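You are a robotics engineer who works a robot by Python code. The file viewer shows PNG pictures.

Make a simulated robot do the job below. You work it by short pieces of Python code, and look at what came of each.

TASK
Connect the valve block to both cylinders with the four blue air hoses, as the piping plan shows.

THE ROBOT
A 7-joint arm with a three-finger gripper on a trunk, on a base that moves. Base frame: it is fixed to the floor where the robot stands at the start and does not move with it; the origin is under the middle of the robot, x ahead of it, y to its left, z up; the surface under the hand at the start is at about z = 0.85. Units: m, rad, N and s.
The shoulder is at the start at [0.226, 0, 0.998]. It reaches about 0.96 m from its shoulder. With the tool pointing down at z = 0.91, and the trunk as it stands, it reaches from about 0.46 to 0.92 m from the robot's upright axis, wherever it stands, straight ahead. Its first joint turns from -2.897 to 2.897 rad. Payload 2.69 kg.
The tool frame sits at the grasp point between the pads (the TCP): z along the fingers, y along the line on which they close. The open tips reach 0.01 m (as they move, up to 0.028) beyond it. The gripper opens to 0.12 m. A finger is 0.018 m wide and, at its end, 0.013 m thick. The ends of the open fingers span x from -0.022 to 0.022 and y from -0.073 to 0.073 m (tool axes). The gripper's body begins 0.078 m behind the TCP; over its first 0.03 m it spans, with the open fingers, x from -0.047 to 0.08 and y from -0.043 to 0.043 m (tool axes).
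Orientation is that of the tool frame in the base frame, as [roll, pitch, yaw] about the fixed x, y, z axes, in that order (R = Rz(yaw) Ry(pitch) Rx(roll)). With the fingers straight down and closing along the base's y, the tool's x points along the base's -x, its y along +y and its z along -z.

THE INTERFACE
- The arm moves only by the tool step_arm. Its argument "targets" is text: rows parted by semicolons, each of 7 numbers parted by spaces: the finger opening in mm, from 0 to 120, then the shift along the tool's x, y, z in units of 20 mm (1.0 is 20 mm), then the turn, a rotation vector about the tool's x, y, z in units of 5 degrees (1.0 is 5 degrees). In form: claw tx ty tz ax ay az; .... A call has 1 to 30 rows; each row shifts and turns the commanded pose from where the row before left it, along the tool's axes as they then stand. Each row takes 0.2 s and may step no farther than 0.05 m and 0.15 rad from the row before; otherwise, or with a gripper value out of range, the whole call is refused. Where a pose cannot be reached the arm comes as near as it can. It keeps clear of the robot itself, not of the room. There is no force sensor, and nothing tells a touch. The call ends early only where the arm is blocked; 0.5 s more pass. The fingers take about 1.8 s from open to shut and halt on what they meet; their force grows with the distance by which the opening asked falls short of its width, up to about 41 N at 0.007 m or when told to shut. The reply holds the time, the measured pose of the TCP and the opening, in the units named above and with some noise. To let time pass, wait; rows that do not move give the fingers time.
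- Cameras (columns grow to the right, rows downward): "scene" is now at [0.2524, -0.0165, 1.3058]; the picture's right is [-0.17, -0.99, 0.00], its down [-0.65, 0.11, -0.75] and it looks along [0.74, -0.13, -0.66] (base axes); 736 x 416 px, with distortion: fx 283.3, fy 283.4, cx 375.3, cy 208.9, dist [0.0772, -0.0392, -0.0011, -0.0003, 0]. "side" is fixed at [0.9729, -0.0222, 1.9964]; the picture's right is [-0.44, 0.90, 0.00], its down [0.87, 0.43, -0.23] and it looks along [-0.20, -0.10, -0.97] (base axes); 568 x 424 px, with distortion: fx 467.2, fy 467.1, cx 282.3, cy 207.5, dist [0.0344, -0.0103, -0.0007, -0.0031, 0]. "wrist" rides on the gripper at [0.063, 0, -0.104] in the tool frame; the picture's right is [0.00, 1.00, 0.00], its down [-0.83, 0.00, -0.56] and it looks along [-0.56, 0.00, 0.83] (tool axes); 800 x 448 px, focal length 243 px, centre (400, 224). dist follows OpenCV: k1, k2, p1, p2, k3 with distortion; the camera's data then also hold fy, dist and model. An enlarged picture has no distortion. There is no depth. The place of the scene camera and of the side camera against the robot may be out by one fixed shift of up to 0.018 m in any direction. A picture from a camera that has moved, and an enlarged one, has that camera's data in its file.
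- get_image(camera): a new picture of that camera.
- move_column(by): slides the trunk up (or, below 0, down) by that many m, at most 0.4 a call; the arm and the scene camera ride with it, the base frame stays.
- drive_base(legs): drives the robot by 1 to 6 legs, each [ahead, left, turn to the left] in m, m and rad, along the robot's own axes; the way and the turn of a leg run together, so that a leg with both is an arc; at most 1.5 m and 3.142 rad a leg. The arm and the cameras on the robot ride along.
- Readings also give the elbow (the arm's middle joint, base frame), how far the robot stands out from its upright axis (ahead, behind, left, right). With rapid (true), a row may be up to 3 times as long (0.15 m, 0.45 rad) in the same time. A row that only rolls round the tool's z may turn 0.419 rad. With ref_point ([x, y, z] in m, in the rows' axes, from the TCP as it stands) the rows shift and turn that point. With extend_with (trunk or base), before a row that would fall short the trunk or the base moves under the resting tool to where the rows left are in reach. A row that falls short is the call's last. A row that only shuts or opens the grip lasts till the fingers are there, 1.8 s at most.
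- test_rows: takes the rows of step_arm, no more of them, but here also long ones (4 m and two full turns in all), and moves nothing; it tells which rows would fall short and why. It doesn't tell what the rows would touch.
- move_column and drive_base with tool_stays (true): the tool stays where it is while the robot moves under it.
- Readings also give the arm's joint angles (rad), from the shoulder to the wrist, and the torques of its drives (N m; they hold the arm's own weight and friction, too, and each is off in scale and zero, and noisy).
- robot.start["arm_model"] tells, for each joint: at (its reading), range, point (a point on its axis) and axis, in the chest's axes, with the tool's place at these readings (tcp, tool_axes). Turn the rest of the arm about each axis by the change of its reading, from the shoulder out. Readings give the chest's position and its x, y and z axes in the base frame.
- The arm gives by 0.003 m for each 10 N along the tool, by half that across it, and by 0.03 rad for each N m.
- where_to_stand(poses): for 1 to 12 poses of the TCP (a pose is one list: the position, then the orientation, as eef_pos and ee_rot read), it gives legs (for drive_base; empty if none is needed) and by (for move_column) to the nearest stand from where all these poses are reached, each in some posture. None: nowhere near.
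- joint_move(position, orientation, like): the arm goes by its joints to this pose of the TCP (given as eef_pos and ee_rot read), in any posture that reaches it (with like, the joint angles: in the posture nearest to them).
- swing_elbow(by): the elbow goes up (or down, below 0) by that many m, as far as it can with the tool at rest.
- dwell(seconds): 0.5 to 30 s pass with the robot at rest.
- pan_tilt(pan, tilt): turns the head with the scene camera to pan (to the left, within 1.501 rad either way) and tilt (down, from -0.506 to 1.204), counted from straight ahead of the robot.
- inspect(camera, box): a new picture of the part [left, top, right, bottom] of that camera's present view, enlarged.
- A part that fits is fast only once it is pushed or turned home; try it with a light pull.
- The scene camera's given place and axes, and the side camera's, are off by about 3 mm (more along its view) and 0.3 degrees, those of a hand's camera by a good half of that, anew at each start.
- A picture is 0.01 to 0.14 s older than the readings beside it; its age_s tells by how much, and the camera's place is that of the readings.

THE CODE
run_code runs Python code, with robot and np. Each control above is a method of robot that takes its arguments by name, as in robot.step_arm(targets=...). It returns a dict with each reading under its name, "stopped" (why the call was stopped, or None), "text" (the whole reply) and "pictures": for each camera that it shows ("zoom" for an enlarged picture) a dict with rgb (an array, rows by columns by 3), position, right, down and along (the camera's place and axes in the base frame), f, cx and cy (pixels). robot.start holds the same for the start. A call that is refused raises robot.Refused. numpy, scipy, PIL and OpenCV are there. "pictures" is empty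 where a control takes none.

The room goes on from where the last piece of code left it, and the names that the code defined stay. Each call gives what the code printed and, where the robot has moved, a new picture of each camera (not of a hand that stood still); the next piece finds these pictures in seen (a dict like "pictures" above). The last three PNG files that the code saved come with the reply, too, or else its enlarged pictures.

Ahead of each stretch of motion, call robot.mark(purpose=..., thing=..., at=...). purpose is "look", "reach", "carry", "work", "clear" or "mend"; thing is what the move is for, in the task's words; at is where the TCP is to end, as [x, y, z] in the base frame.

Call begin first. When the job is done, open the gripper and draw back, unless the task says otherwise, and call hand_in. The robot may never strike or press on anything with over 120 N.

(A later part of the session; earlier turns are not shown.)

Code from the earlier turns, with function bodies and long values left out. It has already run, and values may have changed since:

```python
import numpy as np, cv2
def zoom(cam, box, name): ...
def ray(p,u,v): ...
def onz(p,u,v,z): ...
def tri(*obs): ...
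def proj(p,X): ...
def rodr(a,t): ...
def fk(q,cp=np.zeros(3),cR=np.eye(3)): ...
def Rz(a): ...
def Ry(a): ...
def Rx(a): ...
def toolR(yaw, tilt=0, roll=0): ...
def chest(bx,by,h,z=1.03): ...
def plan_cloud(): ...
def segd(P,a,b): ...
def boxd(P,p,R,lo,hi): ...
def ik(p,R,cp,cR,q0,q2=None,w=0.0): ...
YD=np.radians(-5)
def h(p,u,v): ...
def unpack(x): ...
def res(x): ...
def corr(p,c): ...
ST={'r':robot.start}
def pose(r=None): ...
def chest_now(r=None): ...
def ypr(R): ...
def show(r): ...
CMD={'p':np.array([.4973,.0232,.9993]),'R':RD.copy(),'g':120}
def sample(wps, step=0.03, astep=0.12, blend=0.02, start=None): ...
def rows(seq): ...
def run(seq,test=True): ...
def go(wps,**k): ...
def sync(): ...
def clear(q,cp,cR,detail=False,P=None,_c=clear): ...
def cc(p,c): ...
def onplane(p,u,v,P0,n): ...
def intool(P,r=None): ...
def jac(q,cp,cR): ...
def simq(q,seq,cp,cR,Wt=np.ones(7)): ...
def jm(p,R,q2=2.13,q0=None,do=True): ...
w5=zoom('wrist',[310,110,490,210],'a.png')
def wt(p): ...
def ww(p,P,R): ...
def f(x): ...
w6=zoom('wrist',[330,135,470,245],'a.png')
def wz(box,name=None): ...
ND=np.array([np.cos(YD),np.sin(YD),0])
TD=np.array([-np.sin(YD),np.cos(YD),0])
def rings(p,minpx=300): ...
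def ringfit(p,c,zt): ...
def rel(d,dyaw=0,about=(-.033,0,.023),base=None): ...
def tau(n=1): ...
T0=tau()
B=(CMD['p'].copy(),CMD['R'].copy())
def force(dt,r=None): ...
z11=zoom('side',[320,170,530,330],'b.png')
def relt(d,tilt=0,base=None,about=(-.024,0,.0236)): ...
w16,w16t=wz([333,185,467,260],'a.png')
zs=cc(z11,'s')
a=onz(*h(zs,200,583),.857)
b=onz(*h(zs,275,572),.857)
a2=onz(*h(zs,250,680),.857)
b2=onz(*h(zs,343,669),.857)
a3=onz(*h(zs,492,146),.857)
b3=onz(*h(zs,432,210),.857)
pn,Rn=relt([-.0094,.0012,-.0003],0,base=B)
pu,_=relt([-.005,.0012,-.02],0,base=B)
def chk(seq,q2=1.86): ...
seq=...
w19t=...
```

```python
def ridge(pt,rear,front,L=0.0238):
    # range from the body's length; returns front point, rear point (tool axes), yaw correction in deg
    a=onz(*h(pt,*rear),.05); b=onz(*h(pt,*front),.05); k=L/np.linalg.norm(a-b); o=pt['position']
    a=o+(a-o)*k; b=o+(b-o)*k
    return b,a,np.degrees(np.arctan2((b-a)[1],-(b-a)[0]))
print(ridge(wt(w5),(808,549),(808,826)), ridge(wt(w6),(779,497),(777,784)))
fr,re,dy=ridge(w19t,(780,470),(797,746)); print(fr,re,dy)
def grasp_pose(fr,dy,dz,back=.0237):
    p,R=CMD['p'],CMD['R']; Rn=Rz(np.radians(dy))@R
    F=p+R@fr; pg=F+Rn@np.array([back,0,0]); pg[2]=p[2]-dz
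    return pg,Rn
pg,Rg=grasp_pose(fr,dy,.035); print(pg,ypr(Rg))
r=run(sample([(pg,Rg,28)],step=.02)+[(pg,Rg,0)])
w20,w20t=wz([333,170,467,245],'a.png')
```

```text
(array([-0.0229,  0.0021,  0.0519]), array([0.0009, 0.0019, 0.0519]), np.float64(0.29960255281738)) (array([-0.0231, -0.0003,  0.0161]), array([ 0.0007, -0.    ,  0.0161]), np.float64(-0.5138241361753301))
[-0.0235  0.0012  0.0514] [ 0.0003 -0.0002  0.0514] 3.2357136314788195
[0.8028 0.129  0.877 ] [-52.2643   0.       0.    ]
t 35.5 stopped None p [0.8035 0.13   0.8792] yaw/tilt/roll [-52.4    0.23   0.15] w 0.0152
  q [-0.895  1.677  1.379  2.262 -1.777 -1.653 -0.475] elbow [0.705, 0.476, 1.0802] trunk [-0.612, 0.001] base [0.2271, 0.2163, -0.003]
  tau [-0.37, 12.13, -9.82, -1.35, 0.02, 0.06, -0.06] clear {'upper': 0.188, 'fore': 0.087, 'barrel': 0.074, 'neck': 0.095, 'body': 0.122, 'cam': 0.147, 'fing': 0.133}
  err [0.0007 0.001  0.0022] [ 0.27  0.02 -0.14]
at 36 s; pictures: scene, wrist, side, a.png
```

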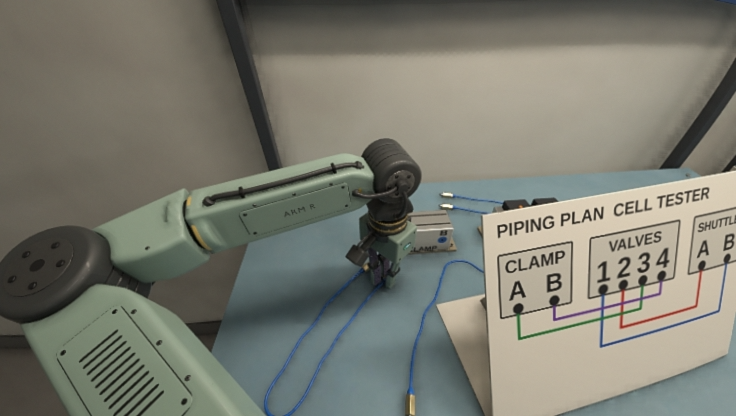

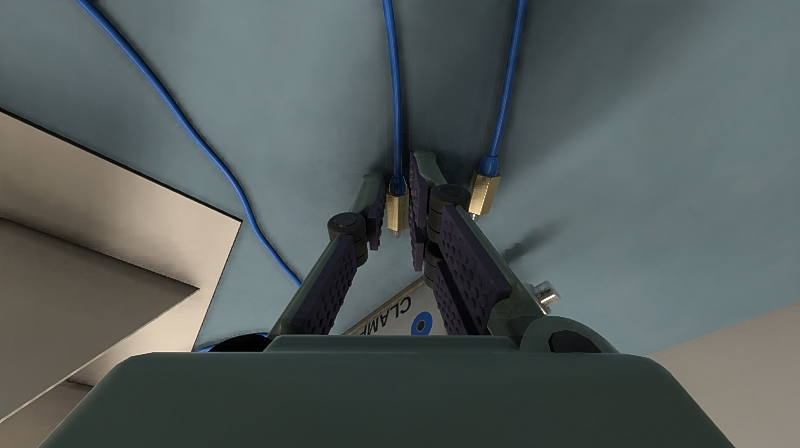

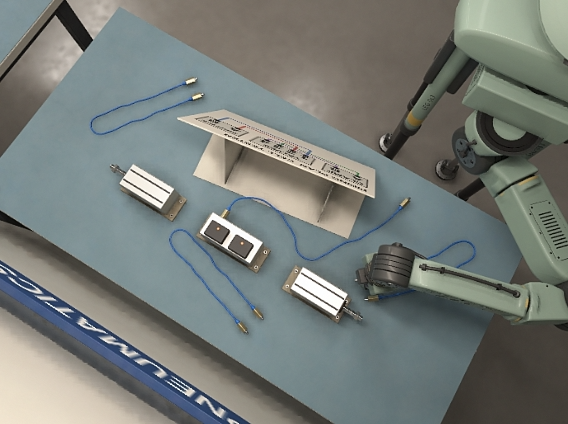

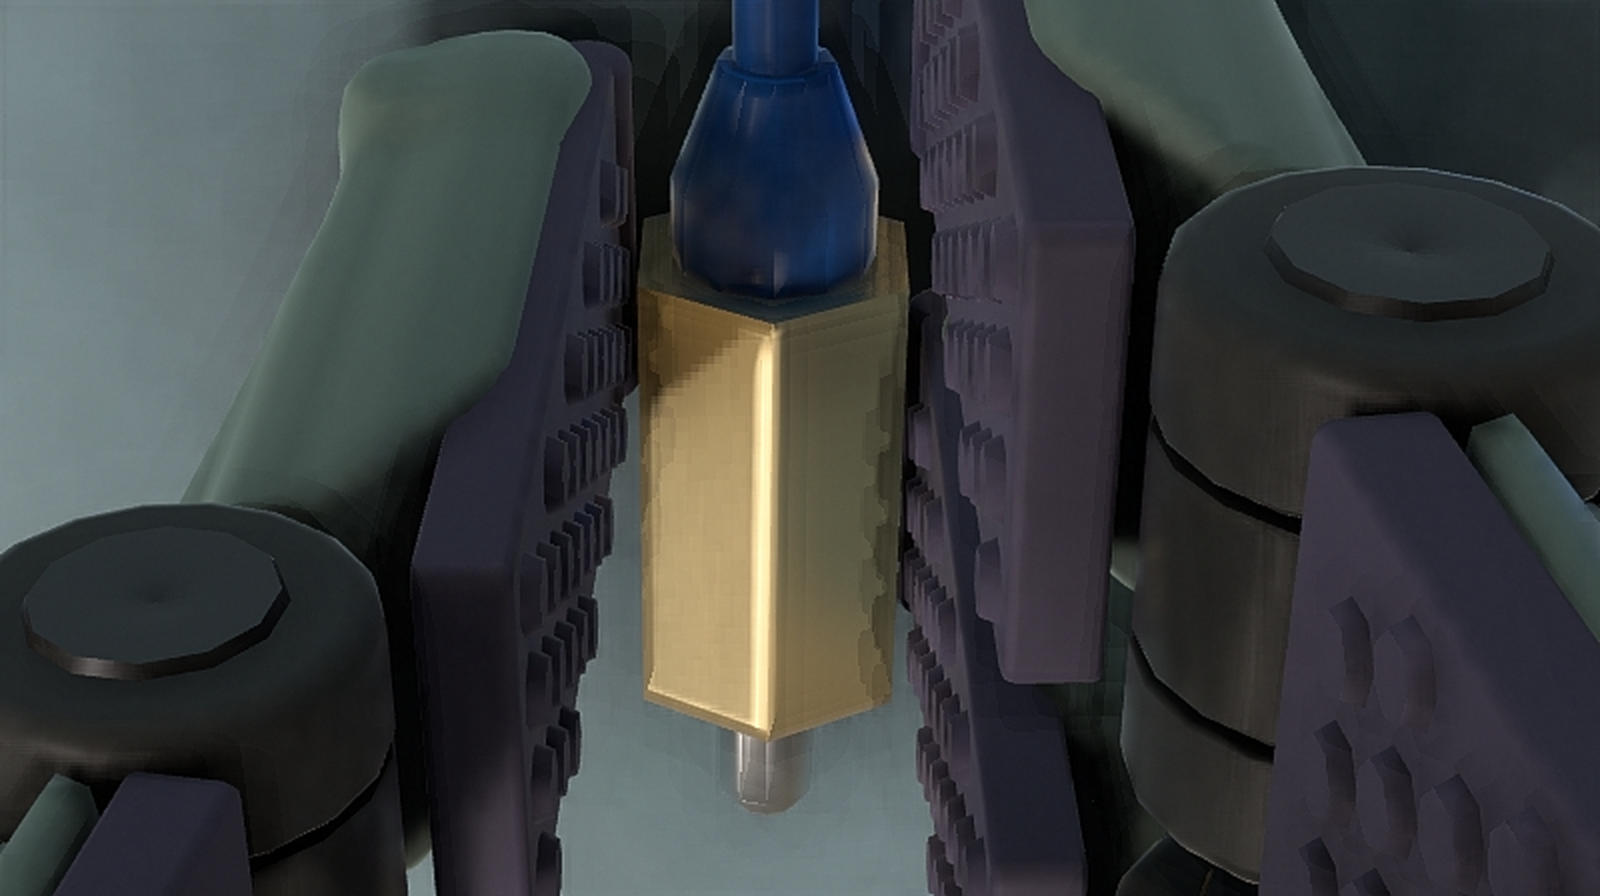

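```python
robot.mark(purpose='carry',thing='second hose, plug to valve port 3',at=[0.815,-0.213,0.912])
A4,RA=rel([0,.0014,-.0003],base=B)   # tip 2 mm inside port 4
RA=toolR(np.radians(-4.3))
pre=A4+TD*.032-ND*.0075
seq=sample([(CMD['p']+[0,-.005,.045],toolR(np.radians(-48)),0),([0.808,0.03,0.945],toolR(np.radians(-20)),0),([0.803,-0.10,0.94],RA,0),(pre-ND*.004+[0,.025,.015],RA,0),(pre-ND*.004,RA,0)],step=.035)+[(pre,RA,0)]
if chk(seq,1.75)>.015:
    r=run(seq)
    w21,w21t=wz([333,185,467,260],'a.png')
    w22,w22t=wz([300,200,540,300],'b.png'); print(rings(w22t),rings(w21t))
```

```text
min clear {'upper': 0.066, 'fore': 0.041, 'barrel': 0.027, 'neck': 0.043, 'body': 0.049, 'cam': 0.025, 'fing': 0.048} end q [ 0.1   1.75  1.46  1.55 -1.75 -1.68 -1.6 ] 0.0
t 39.0 stopped None p [ 0.7992 -0.2121  0.9137] yaw/tilt/roll [-4.5  -0.17  0.03] w 0.0152
  q [ 0.096  1.854  1.566  1.55  -1.852 -1.583 -1.574] elbow [0.7932, 0.1486, 1.135] trunk [-0.612, 0.001] base [0.2271, 0.2163, -0.003]
  tau [-0.82, 17.15, -11.18, -1.98, 0.1, 0.17, -0.07] clear {'upper': 0.064, 'fore': 0.043, 'barrel': 0.029, 'neck': 0.045, 'body': 0.055, 'cam': 0.031, 'fing': 0.049}
  err [-0.0007  0.0003  0.001 ] [ 0.02 -0.17 -0.2 ]
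[(np.float64(334.8), np.float64(202.61), 774, 3361)] [(np.float64(402.86), np.float64(350.37), 2475, 10981)]
at 39 s; pictures: scene, wrist, side, a.png, b.png
```

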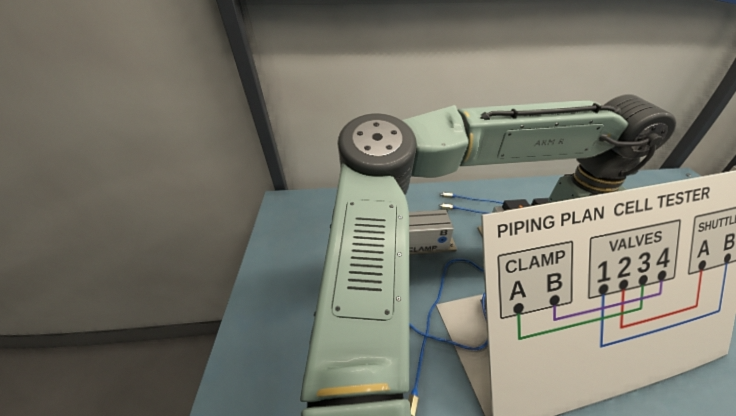

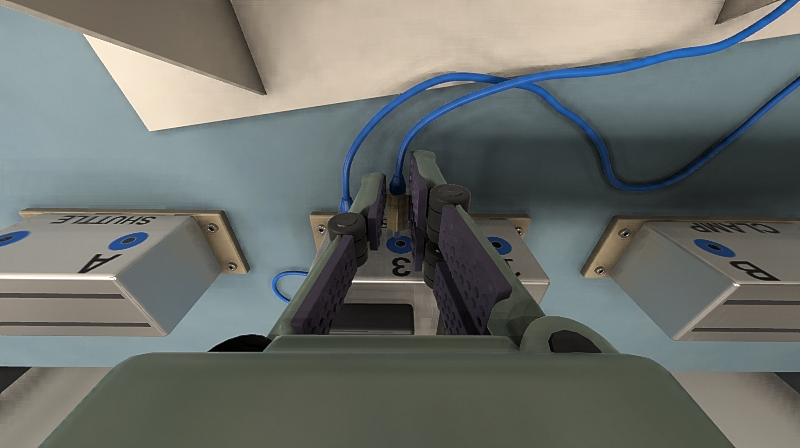

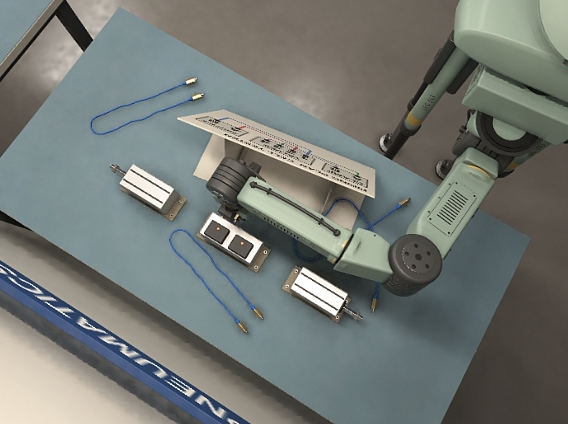

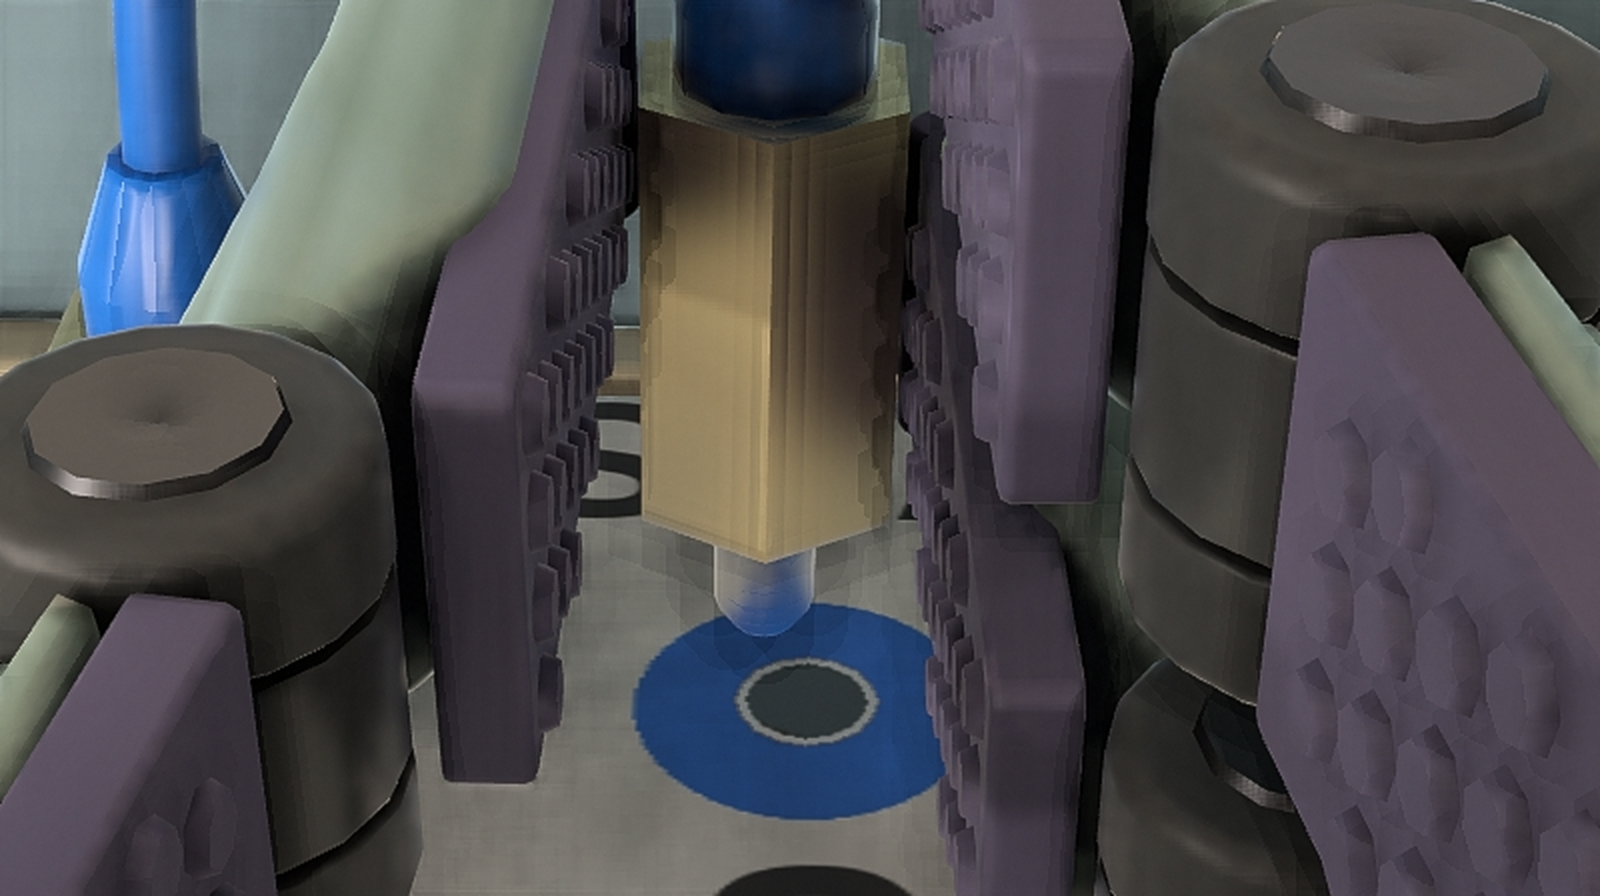

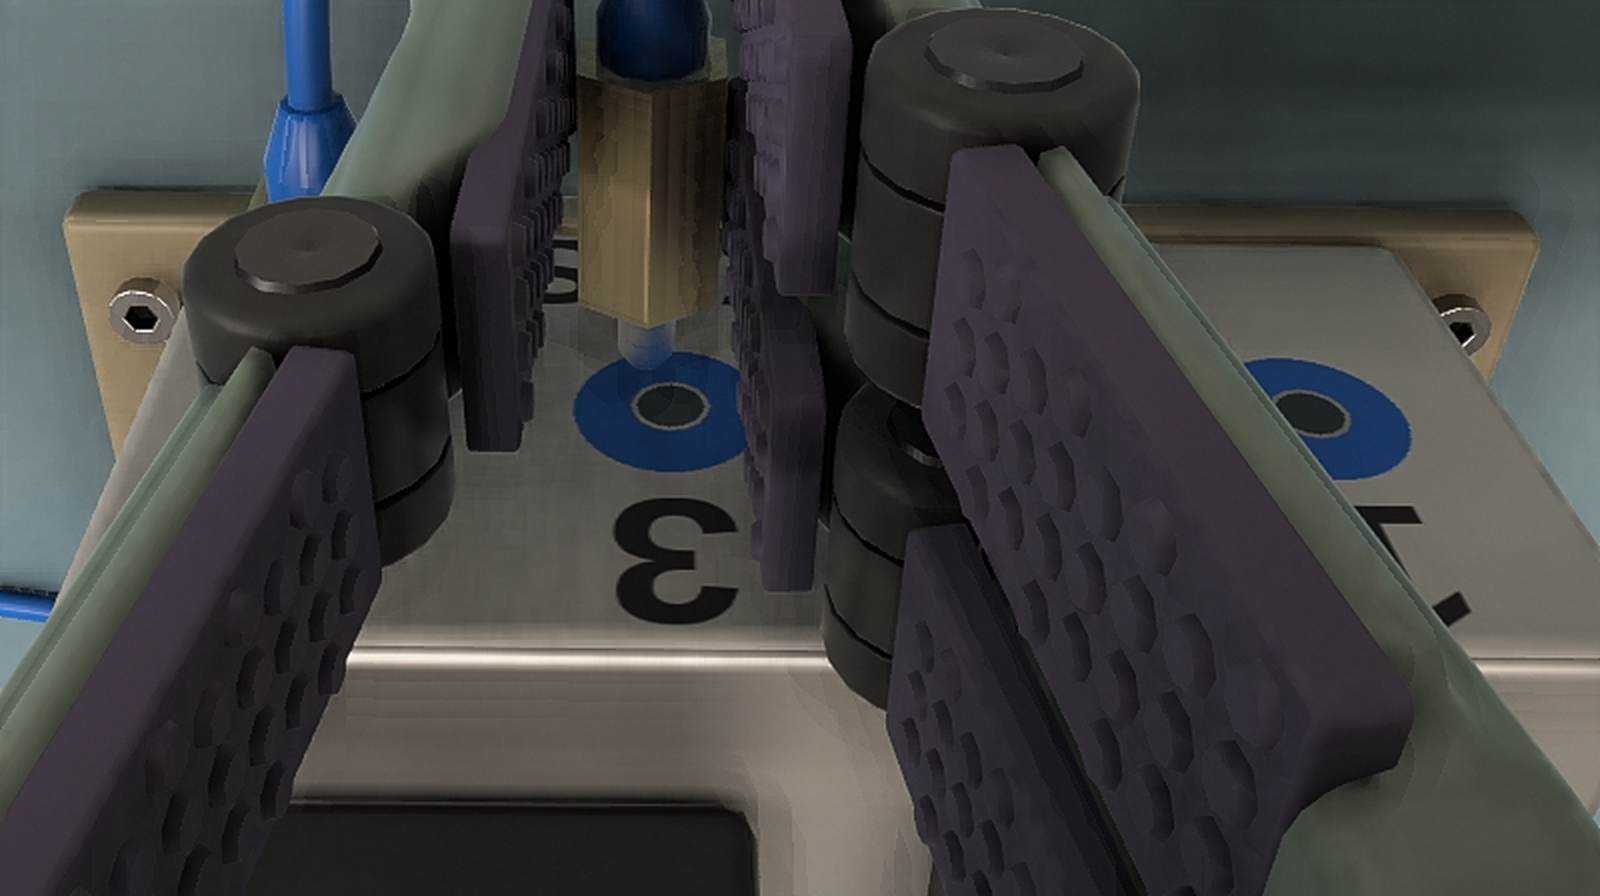

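```python
def port_from_pair(o1,o2,S):
    a=onz(*o1,.023); b=onz(*o2,.023); o=o1[0]['position']; k=S/np.linalg.norm(a-b); return o+(a-o)*k, o+(b-o)*k
a,b=port_from_pair((w22t,*rings(w22t)[0][:2]),h(w22t,1309,413),.064); print(a,b)
fr,re,dy=ridge(w21t,(773,141),(767,563)); print(fr,re,dy)
T0=tau(); B=(CMD['p'].copy(),CMD['R'].copy())
robot.mark(purpose='work',thing='second hose, push plug into valve port 3',at=[0.815,-0.213,0.912])
```

```text
[-0.0385  0.0018  0.0236] [-0.0392  0.0658  0.0236]
[-0.0231 -0.0002  0.0152] [0.0007 0.0001 0.0152] -0.8403581576105789
at 39 s; pictures: none, as the robot has not moved
```

```python
r=run([(*rel([-.002,.002,.0002],base=B),0),(*rel([-.0045,.002,.0002],base=B),0),(*rel([-.007,.002,.0002],base=B),0)])
print('force',force(tau()-T0))
w23,w23t=wz([333,185,467,260],'a.png')
```

```text
t 39.9 stopped None p [ 0.806  -0.2092  0.9136] yaw/tilt/roll [-4.5   0.    0.09] w 0.0152
  q [ 0.089  1.85   1.564  1.536 -1.85  -1.588 -1.555] elbow [0.7959, 0.1522, 1.1352] trunk [-0.612, 0.001] base [0.2271, 0.2163, -0.003]
  tau [-0.29, 17.16, -10.85, -3.14, 0.58, 0.25, 0.01] clear {'upper': 0.066, 'fore': 0.051, 'barrel': 0.036, 'neck': 0.053, 'body': 0.061, 'cam': 0.037, 'fing': 0.056}
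  err [-0.001   0.0017  0.0011] [ 0.09 -0.01 -0.2 ]
force [-1.7 -0.8  0.5]
at 40 s; pictures: scene, wrist, side, a.png
```

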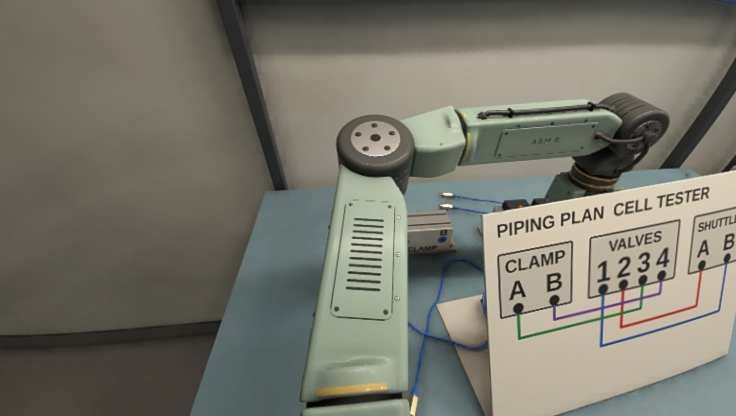

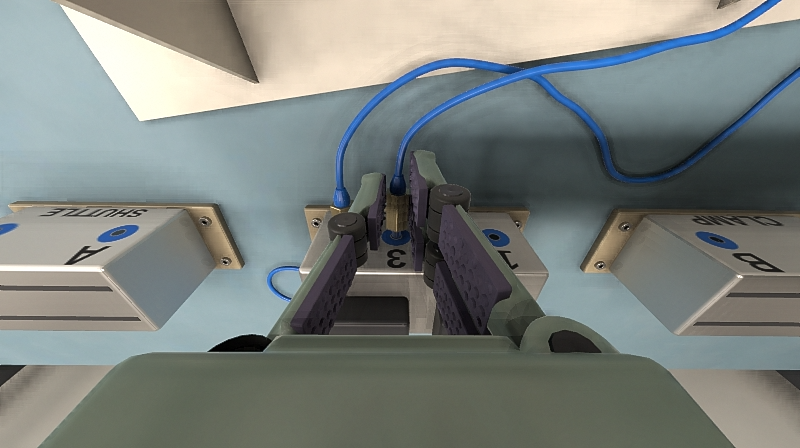

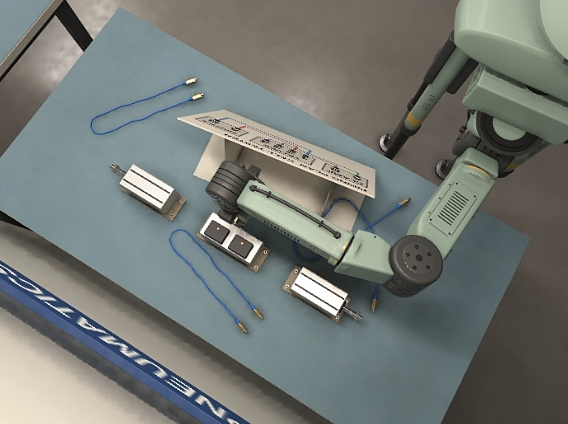

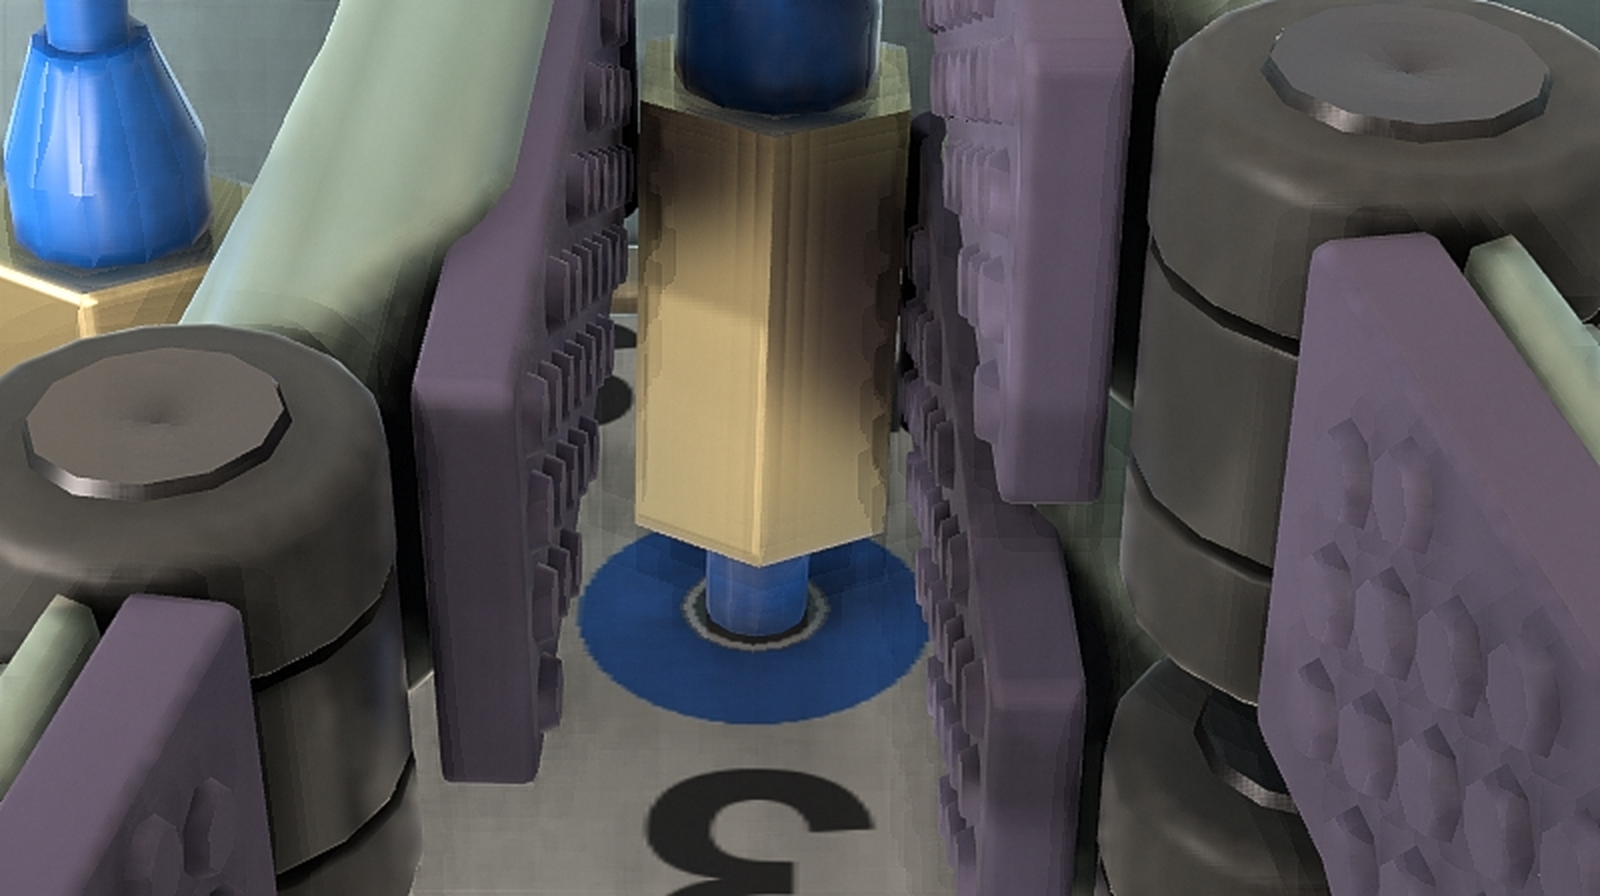

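```python
def press(d0,dseat,y,z,F=.0102):
    ds=np.linspace(d0,dseat+F,6)[1:]
    return run([(*relt([-d,y+.0008*min(1,(d-d0)/.012),z],-1.1*min(1,(d-d0)/.015),base=B),0) for d in ds])
r=press(.007,.0143,.002,.0002)
print('force',force(tau()-T0))
w23,w23t=wz([333,185,467,260],'a.png')
```

```text
t 41.2 stopped None p [ 0.8136 -0.2116  0.916 ] yaw/tilt/roll [-4.56  0.29  0.38] w 0.0152
  q [ 0.099  1.852  1.58   1.496 -1.859 -1.59  -1.524] elbow [0.7918, 0.1475, 1.1372] trunk [-0.612, 0.001] base [0.2269, 0.2164, -0.003]
  tau [-6.31, 20.16, -8.51, -9.99, 5.49, 1.67, 0.11] clear {'upper': 0.065, 'fore': 0.056, 'barrel': 0.045, 'neck': 0.063, 'body': 0.07, 'cam': 0.045, 'fing': 0.064}
  err [-0.0105 -0.0002  0.004 ] [ 0.48  1.35 -0.26]
force [-21.5  -5.2   1.8]
at 41 s; pictures: scene, wrist, side, a.png
```

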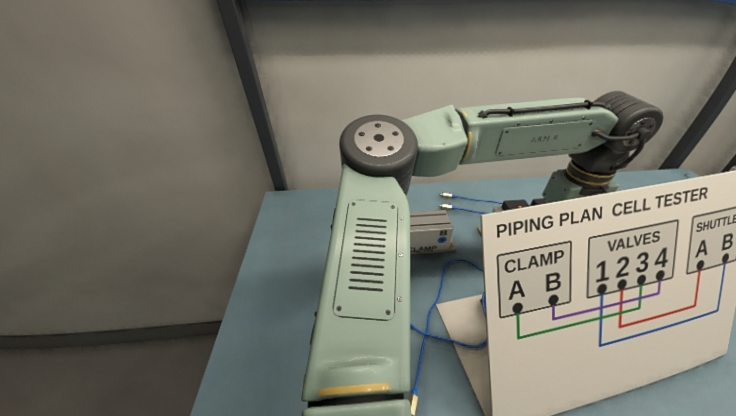

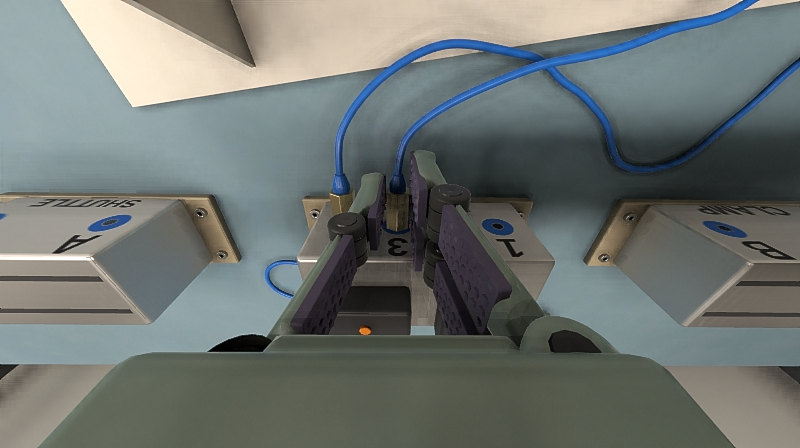

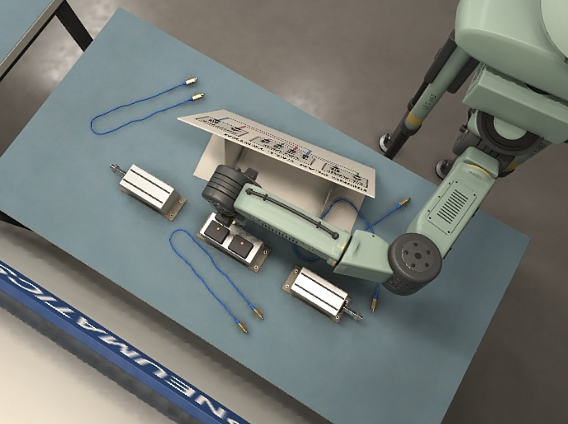

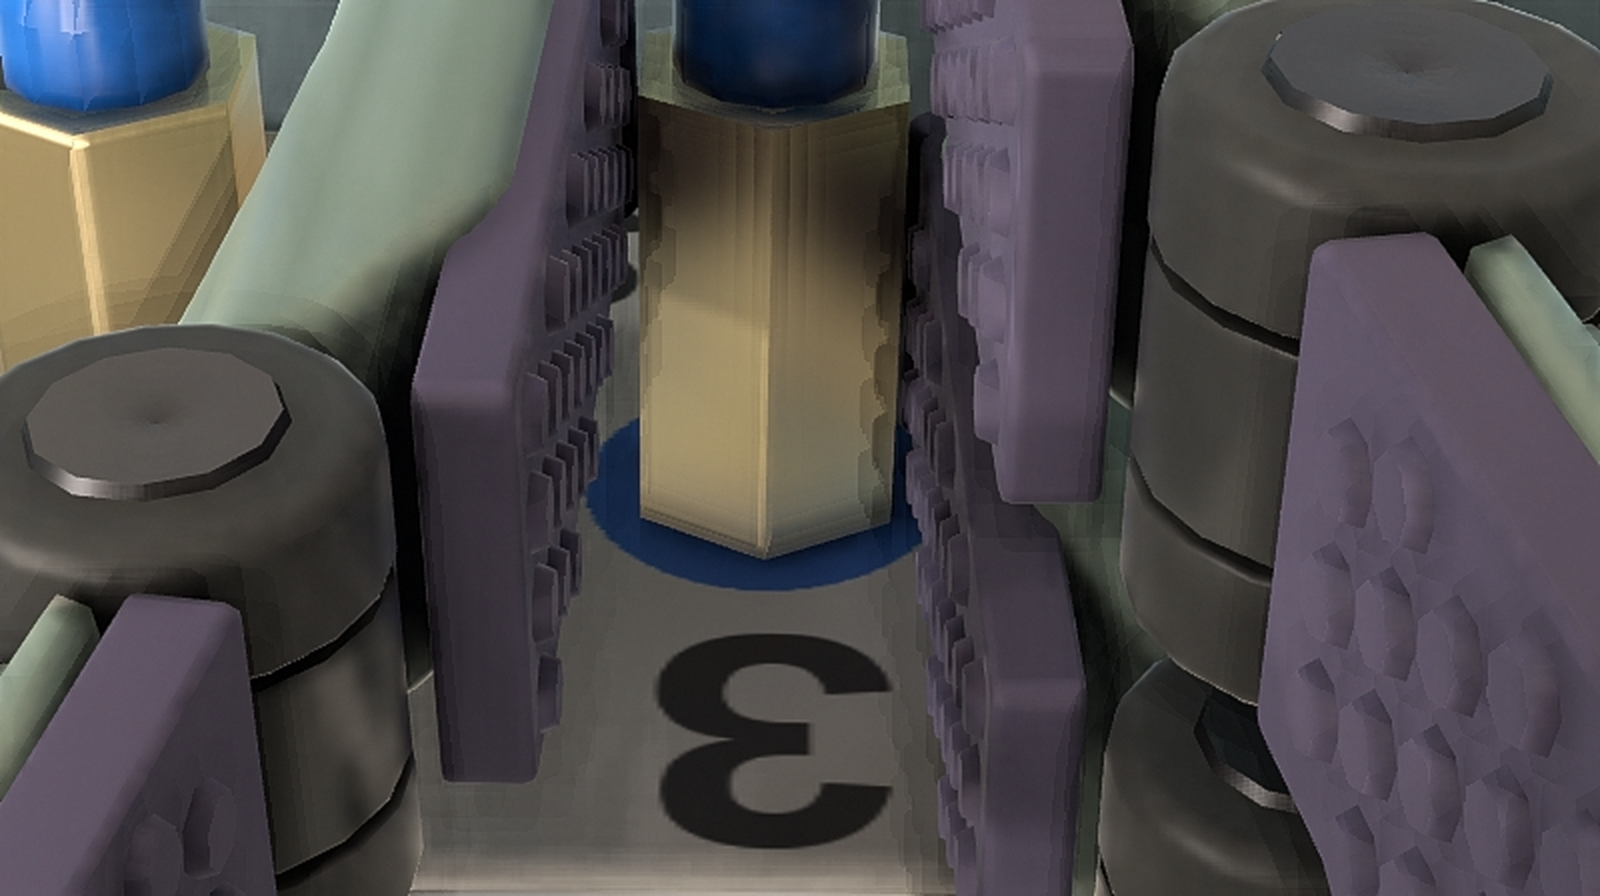

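```python
def gap(p):
    # px from the plug's front ridge to the ring's upper edge, along the centre column (2x px)
    im=p['rgb'].astype(float); c=im[:,378:387].mean(1); b=(c[:,2]-c[:,0])/(c[:,2]+c[:,0]+20)
    i=np.where(b[230:]>.15)[0]+230
    return (i.min()*2,(i.max()+1)*2,(i.max()+1-i.min())*2)
print(gap(w23),gap(w16))
r=run([(*relt([-.027,.003,.0002],-1.4,base=B),0)])
print('force',force(tau()-T0)); w24,_=wz([333,185,467,260],'a.png'); print(gap(w24))
r=run([(*relt([-.018,.0024,.0002],-.5,base=B),0),(*relt([-.0118,.0018,.0002],.1,base=B),0)])
print('force',force(tau()-T0)); w24,_=wz([333,185,467,260],'b.png'); print(gap(w24))
```

```text
(np.int64(558), np.int64(590), np.int64(32)) (np.int64(528), np.int64(556), np.int64(28))
t 41.9 stopped None p [ 0.8158 -0.2107  0.9156] yaw/tilt/roll [-4.56  0.06  0.26] w 0.0152
  q [ 0.099  1.852  1.581  1.496 -1.852 -1.588 -1.518] elbow [0.7918, 0.1475, 1.1372] trunk [-0.612, 0.001] base [0.2271, 0.2163, -0.003]
  tau [-7.88, 21.16, -8.75, -10.39, 6.09, 1.47, 0.14] clear {'upper': 0.065, 'fore': 0.057, 'barrel': 0.045, 'neck': 0.063, 'body': 0.071, 'cam': 0.047, 'fing': 0.065}
  err [-0.0107  0.0007  0.0037] [ 0.37  1.43 -0.26]
force [-23.6  -4.1   0.4]
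(np.int64(526), np.int64(552), np.int64(26))
t 42.5 stopped None p [ 0.8156 -0.2106  0.9154] yaw/tilt/roll [-4.16 -0.52  0.03] w 0.0152
  q [ 0.094  1.852  1.573  1.511 -1.843 -1.587 -1.538] elbow [0.7961, 0.1484, 1.1348] trunk [-0.612, 0.001] base [0.2276, 0.2162, -0.003]
  tau [1.28, 17.09, -11.52, 0.82, -1.9, -0.55, -0.16] clear {'upper': 0.065, 'fore': 0.058, 'barrel': 0.045, 'neck': 0.062, 'body': 0.07, 'cam': 0.046, 'fing': 0.065}
  err [0.0038 0.0009 0.0029] [-0.01 -0.62  0.14]
force [ 7.9  2.7 -1.3]
(np.int64(526), np.int64(556), np.int64(30))
at 43 s; pictures: scene, wrist, side, a.png, b.png
```

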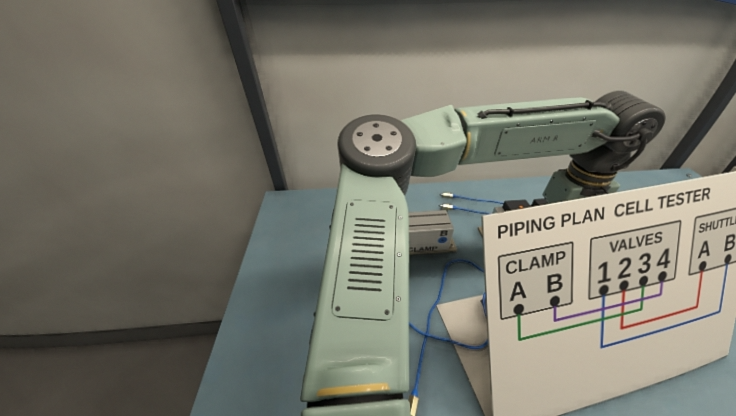

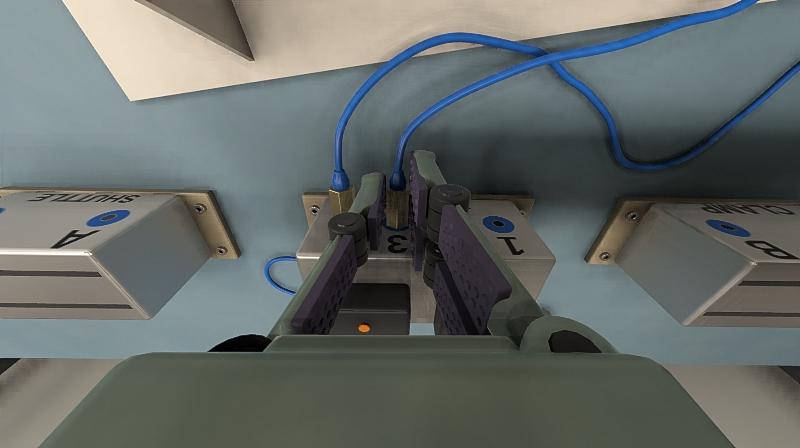

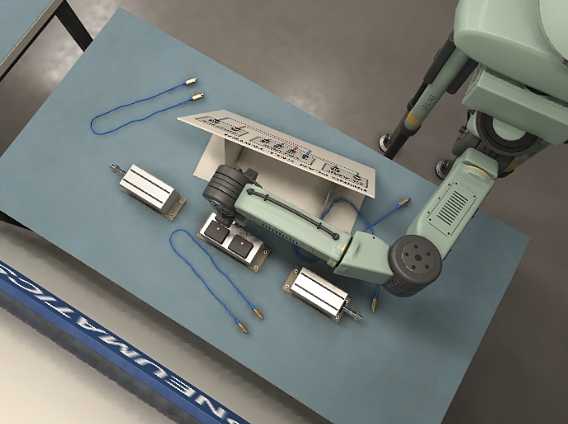

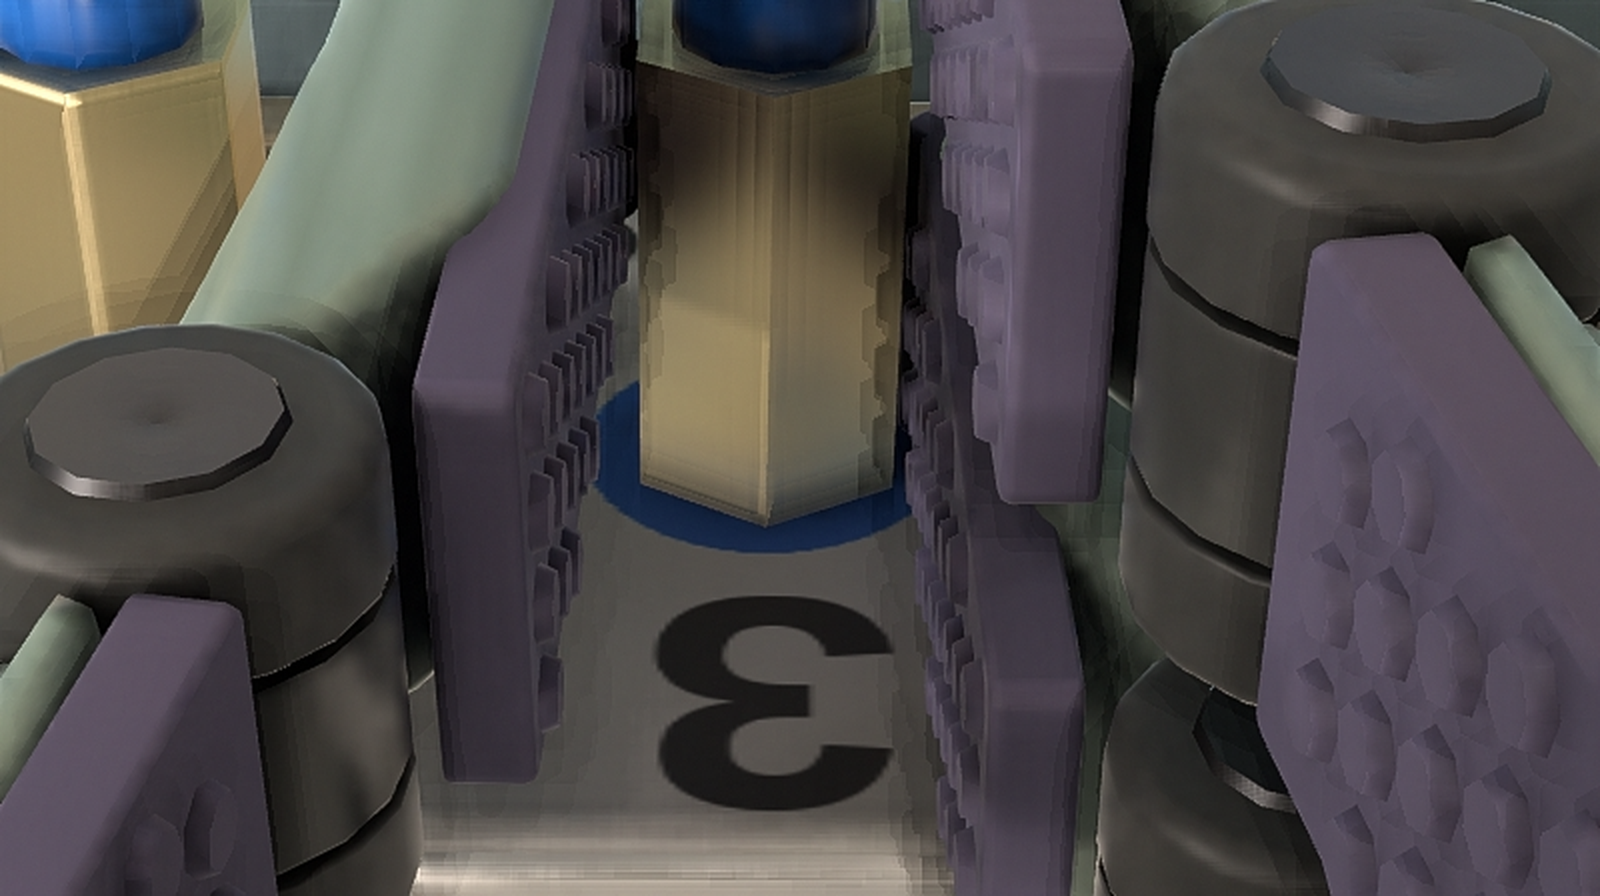

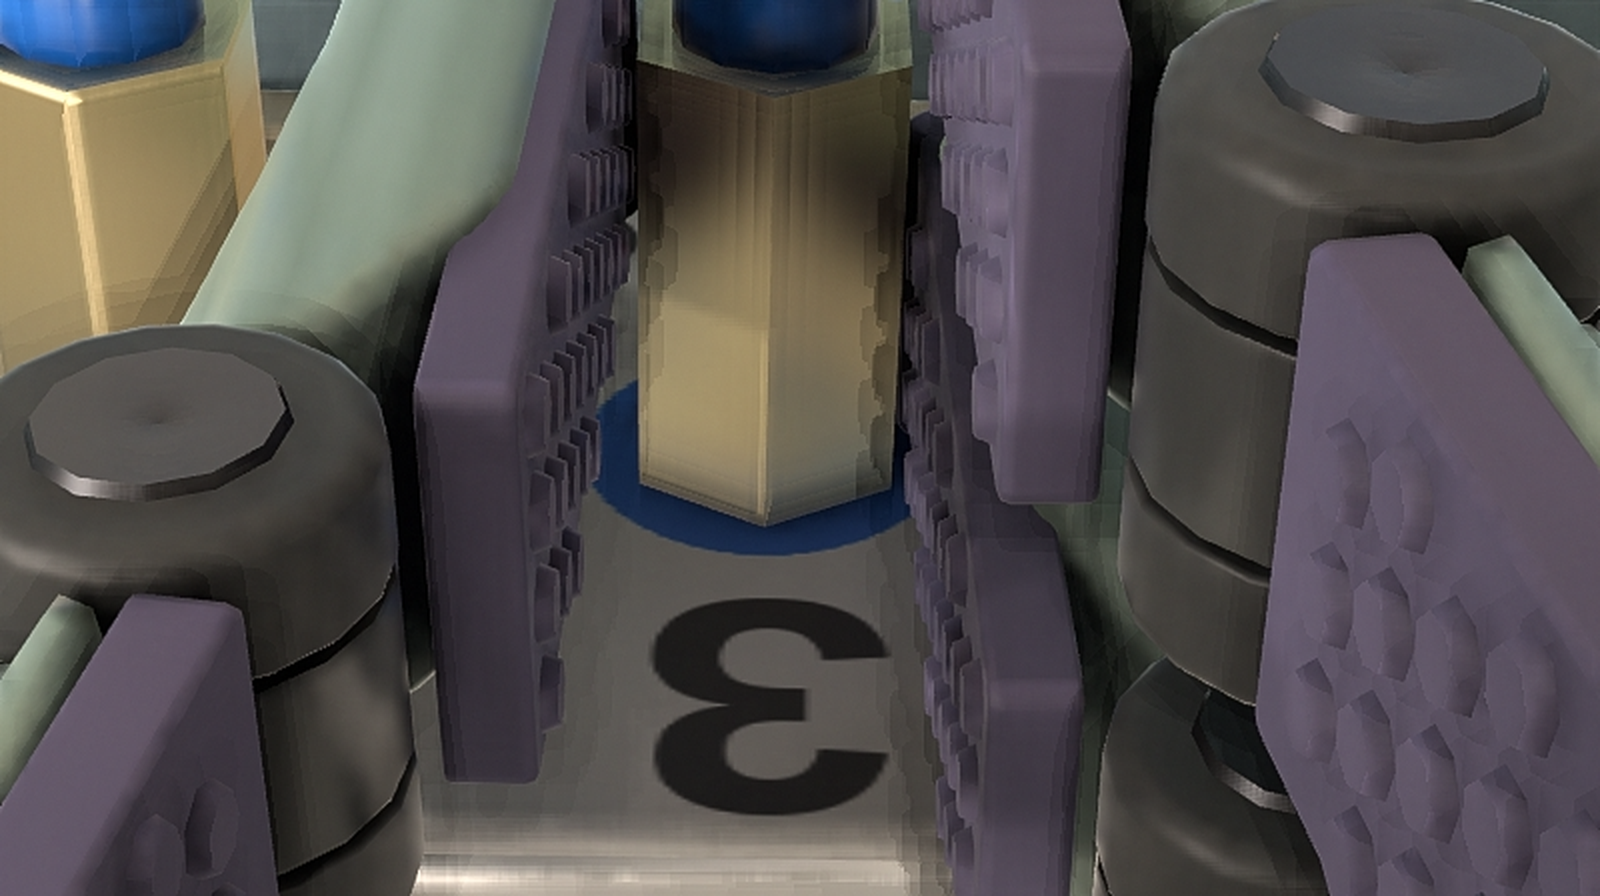

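```python
robot.mark(purpose='clear',thing='second hose, plug in valve port 3',at=[0.812,-0.18,0.95])
pn,Rn=relt([-.0168,.0022,.0002],-.2,base=B); pu,Ru=relt([-.013,.0028,-.02],0,base=B)
seq=[(pn,Rn,0),(pn,Rn,21)]+sample([(pu,Ru,21),(pu+[0,.03,.016],toolR(YD),30)],start=(pn,Rn,21),step=.025)
seq=[(p,R,g if p[2]>pn[2]+.018 or g==0 else 21) for p,R,g in seq]
r=run(seq)
z13=zoom('side',[300,180,430,330],'a.png')
z14=zoom('side',[345,280,405,325],'b.png')
```

```text
t 44.4 stopped None p [ 0.8134 -0.1805  0.9502] yaw/tilt/roll [-4.9   0.17  0.03] w 0.0303
  q [ 0.007  1.895  1.506  1.574 -1.897 -1.63  -1.522] elbow [0.7929, 0.1808, 1.1535] trunk [-0.612, 0.001] base [0.2271, 0.2163, -0.003]
  tau [0.37, 16.17, -10.54, -2.61, -0.08, -0.03, 0.03] clear {'upper': 0.087, 'fore': 0.067, 'barrel': 0.066, 'neck': 0.063, 'body': 0.053, 'cam': 0.028, 'fing': 0.09}
  err [0.0003 0.0001 0.0015] [0.05 0.17 0.1 ]
at 44 s; pictures: scene, wrist, side, a.png, b.png
```

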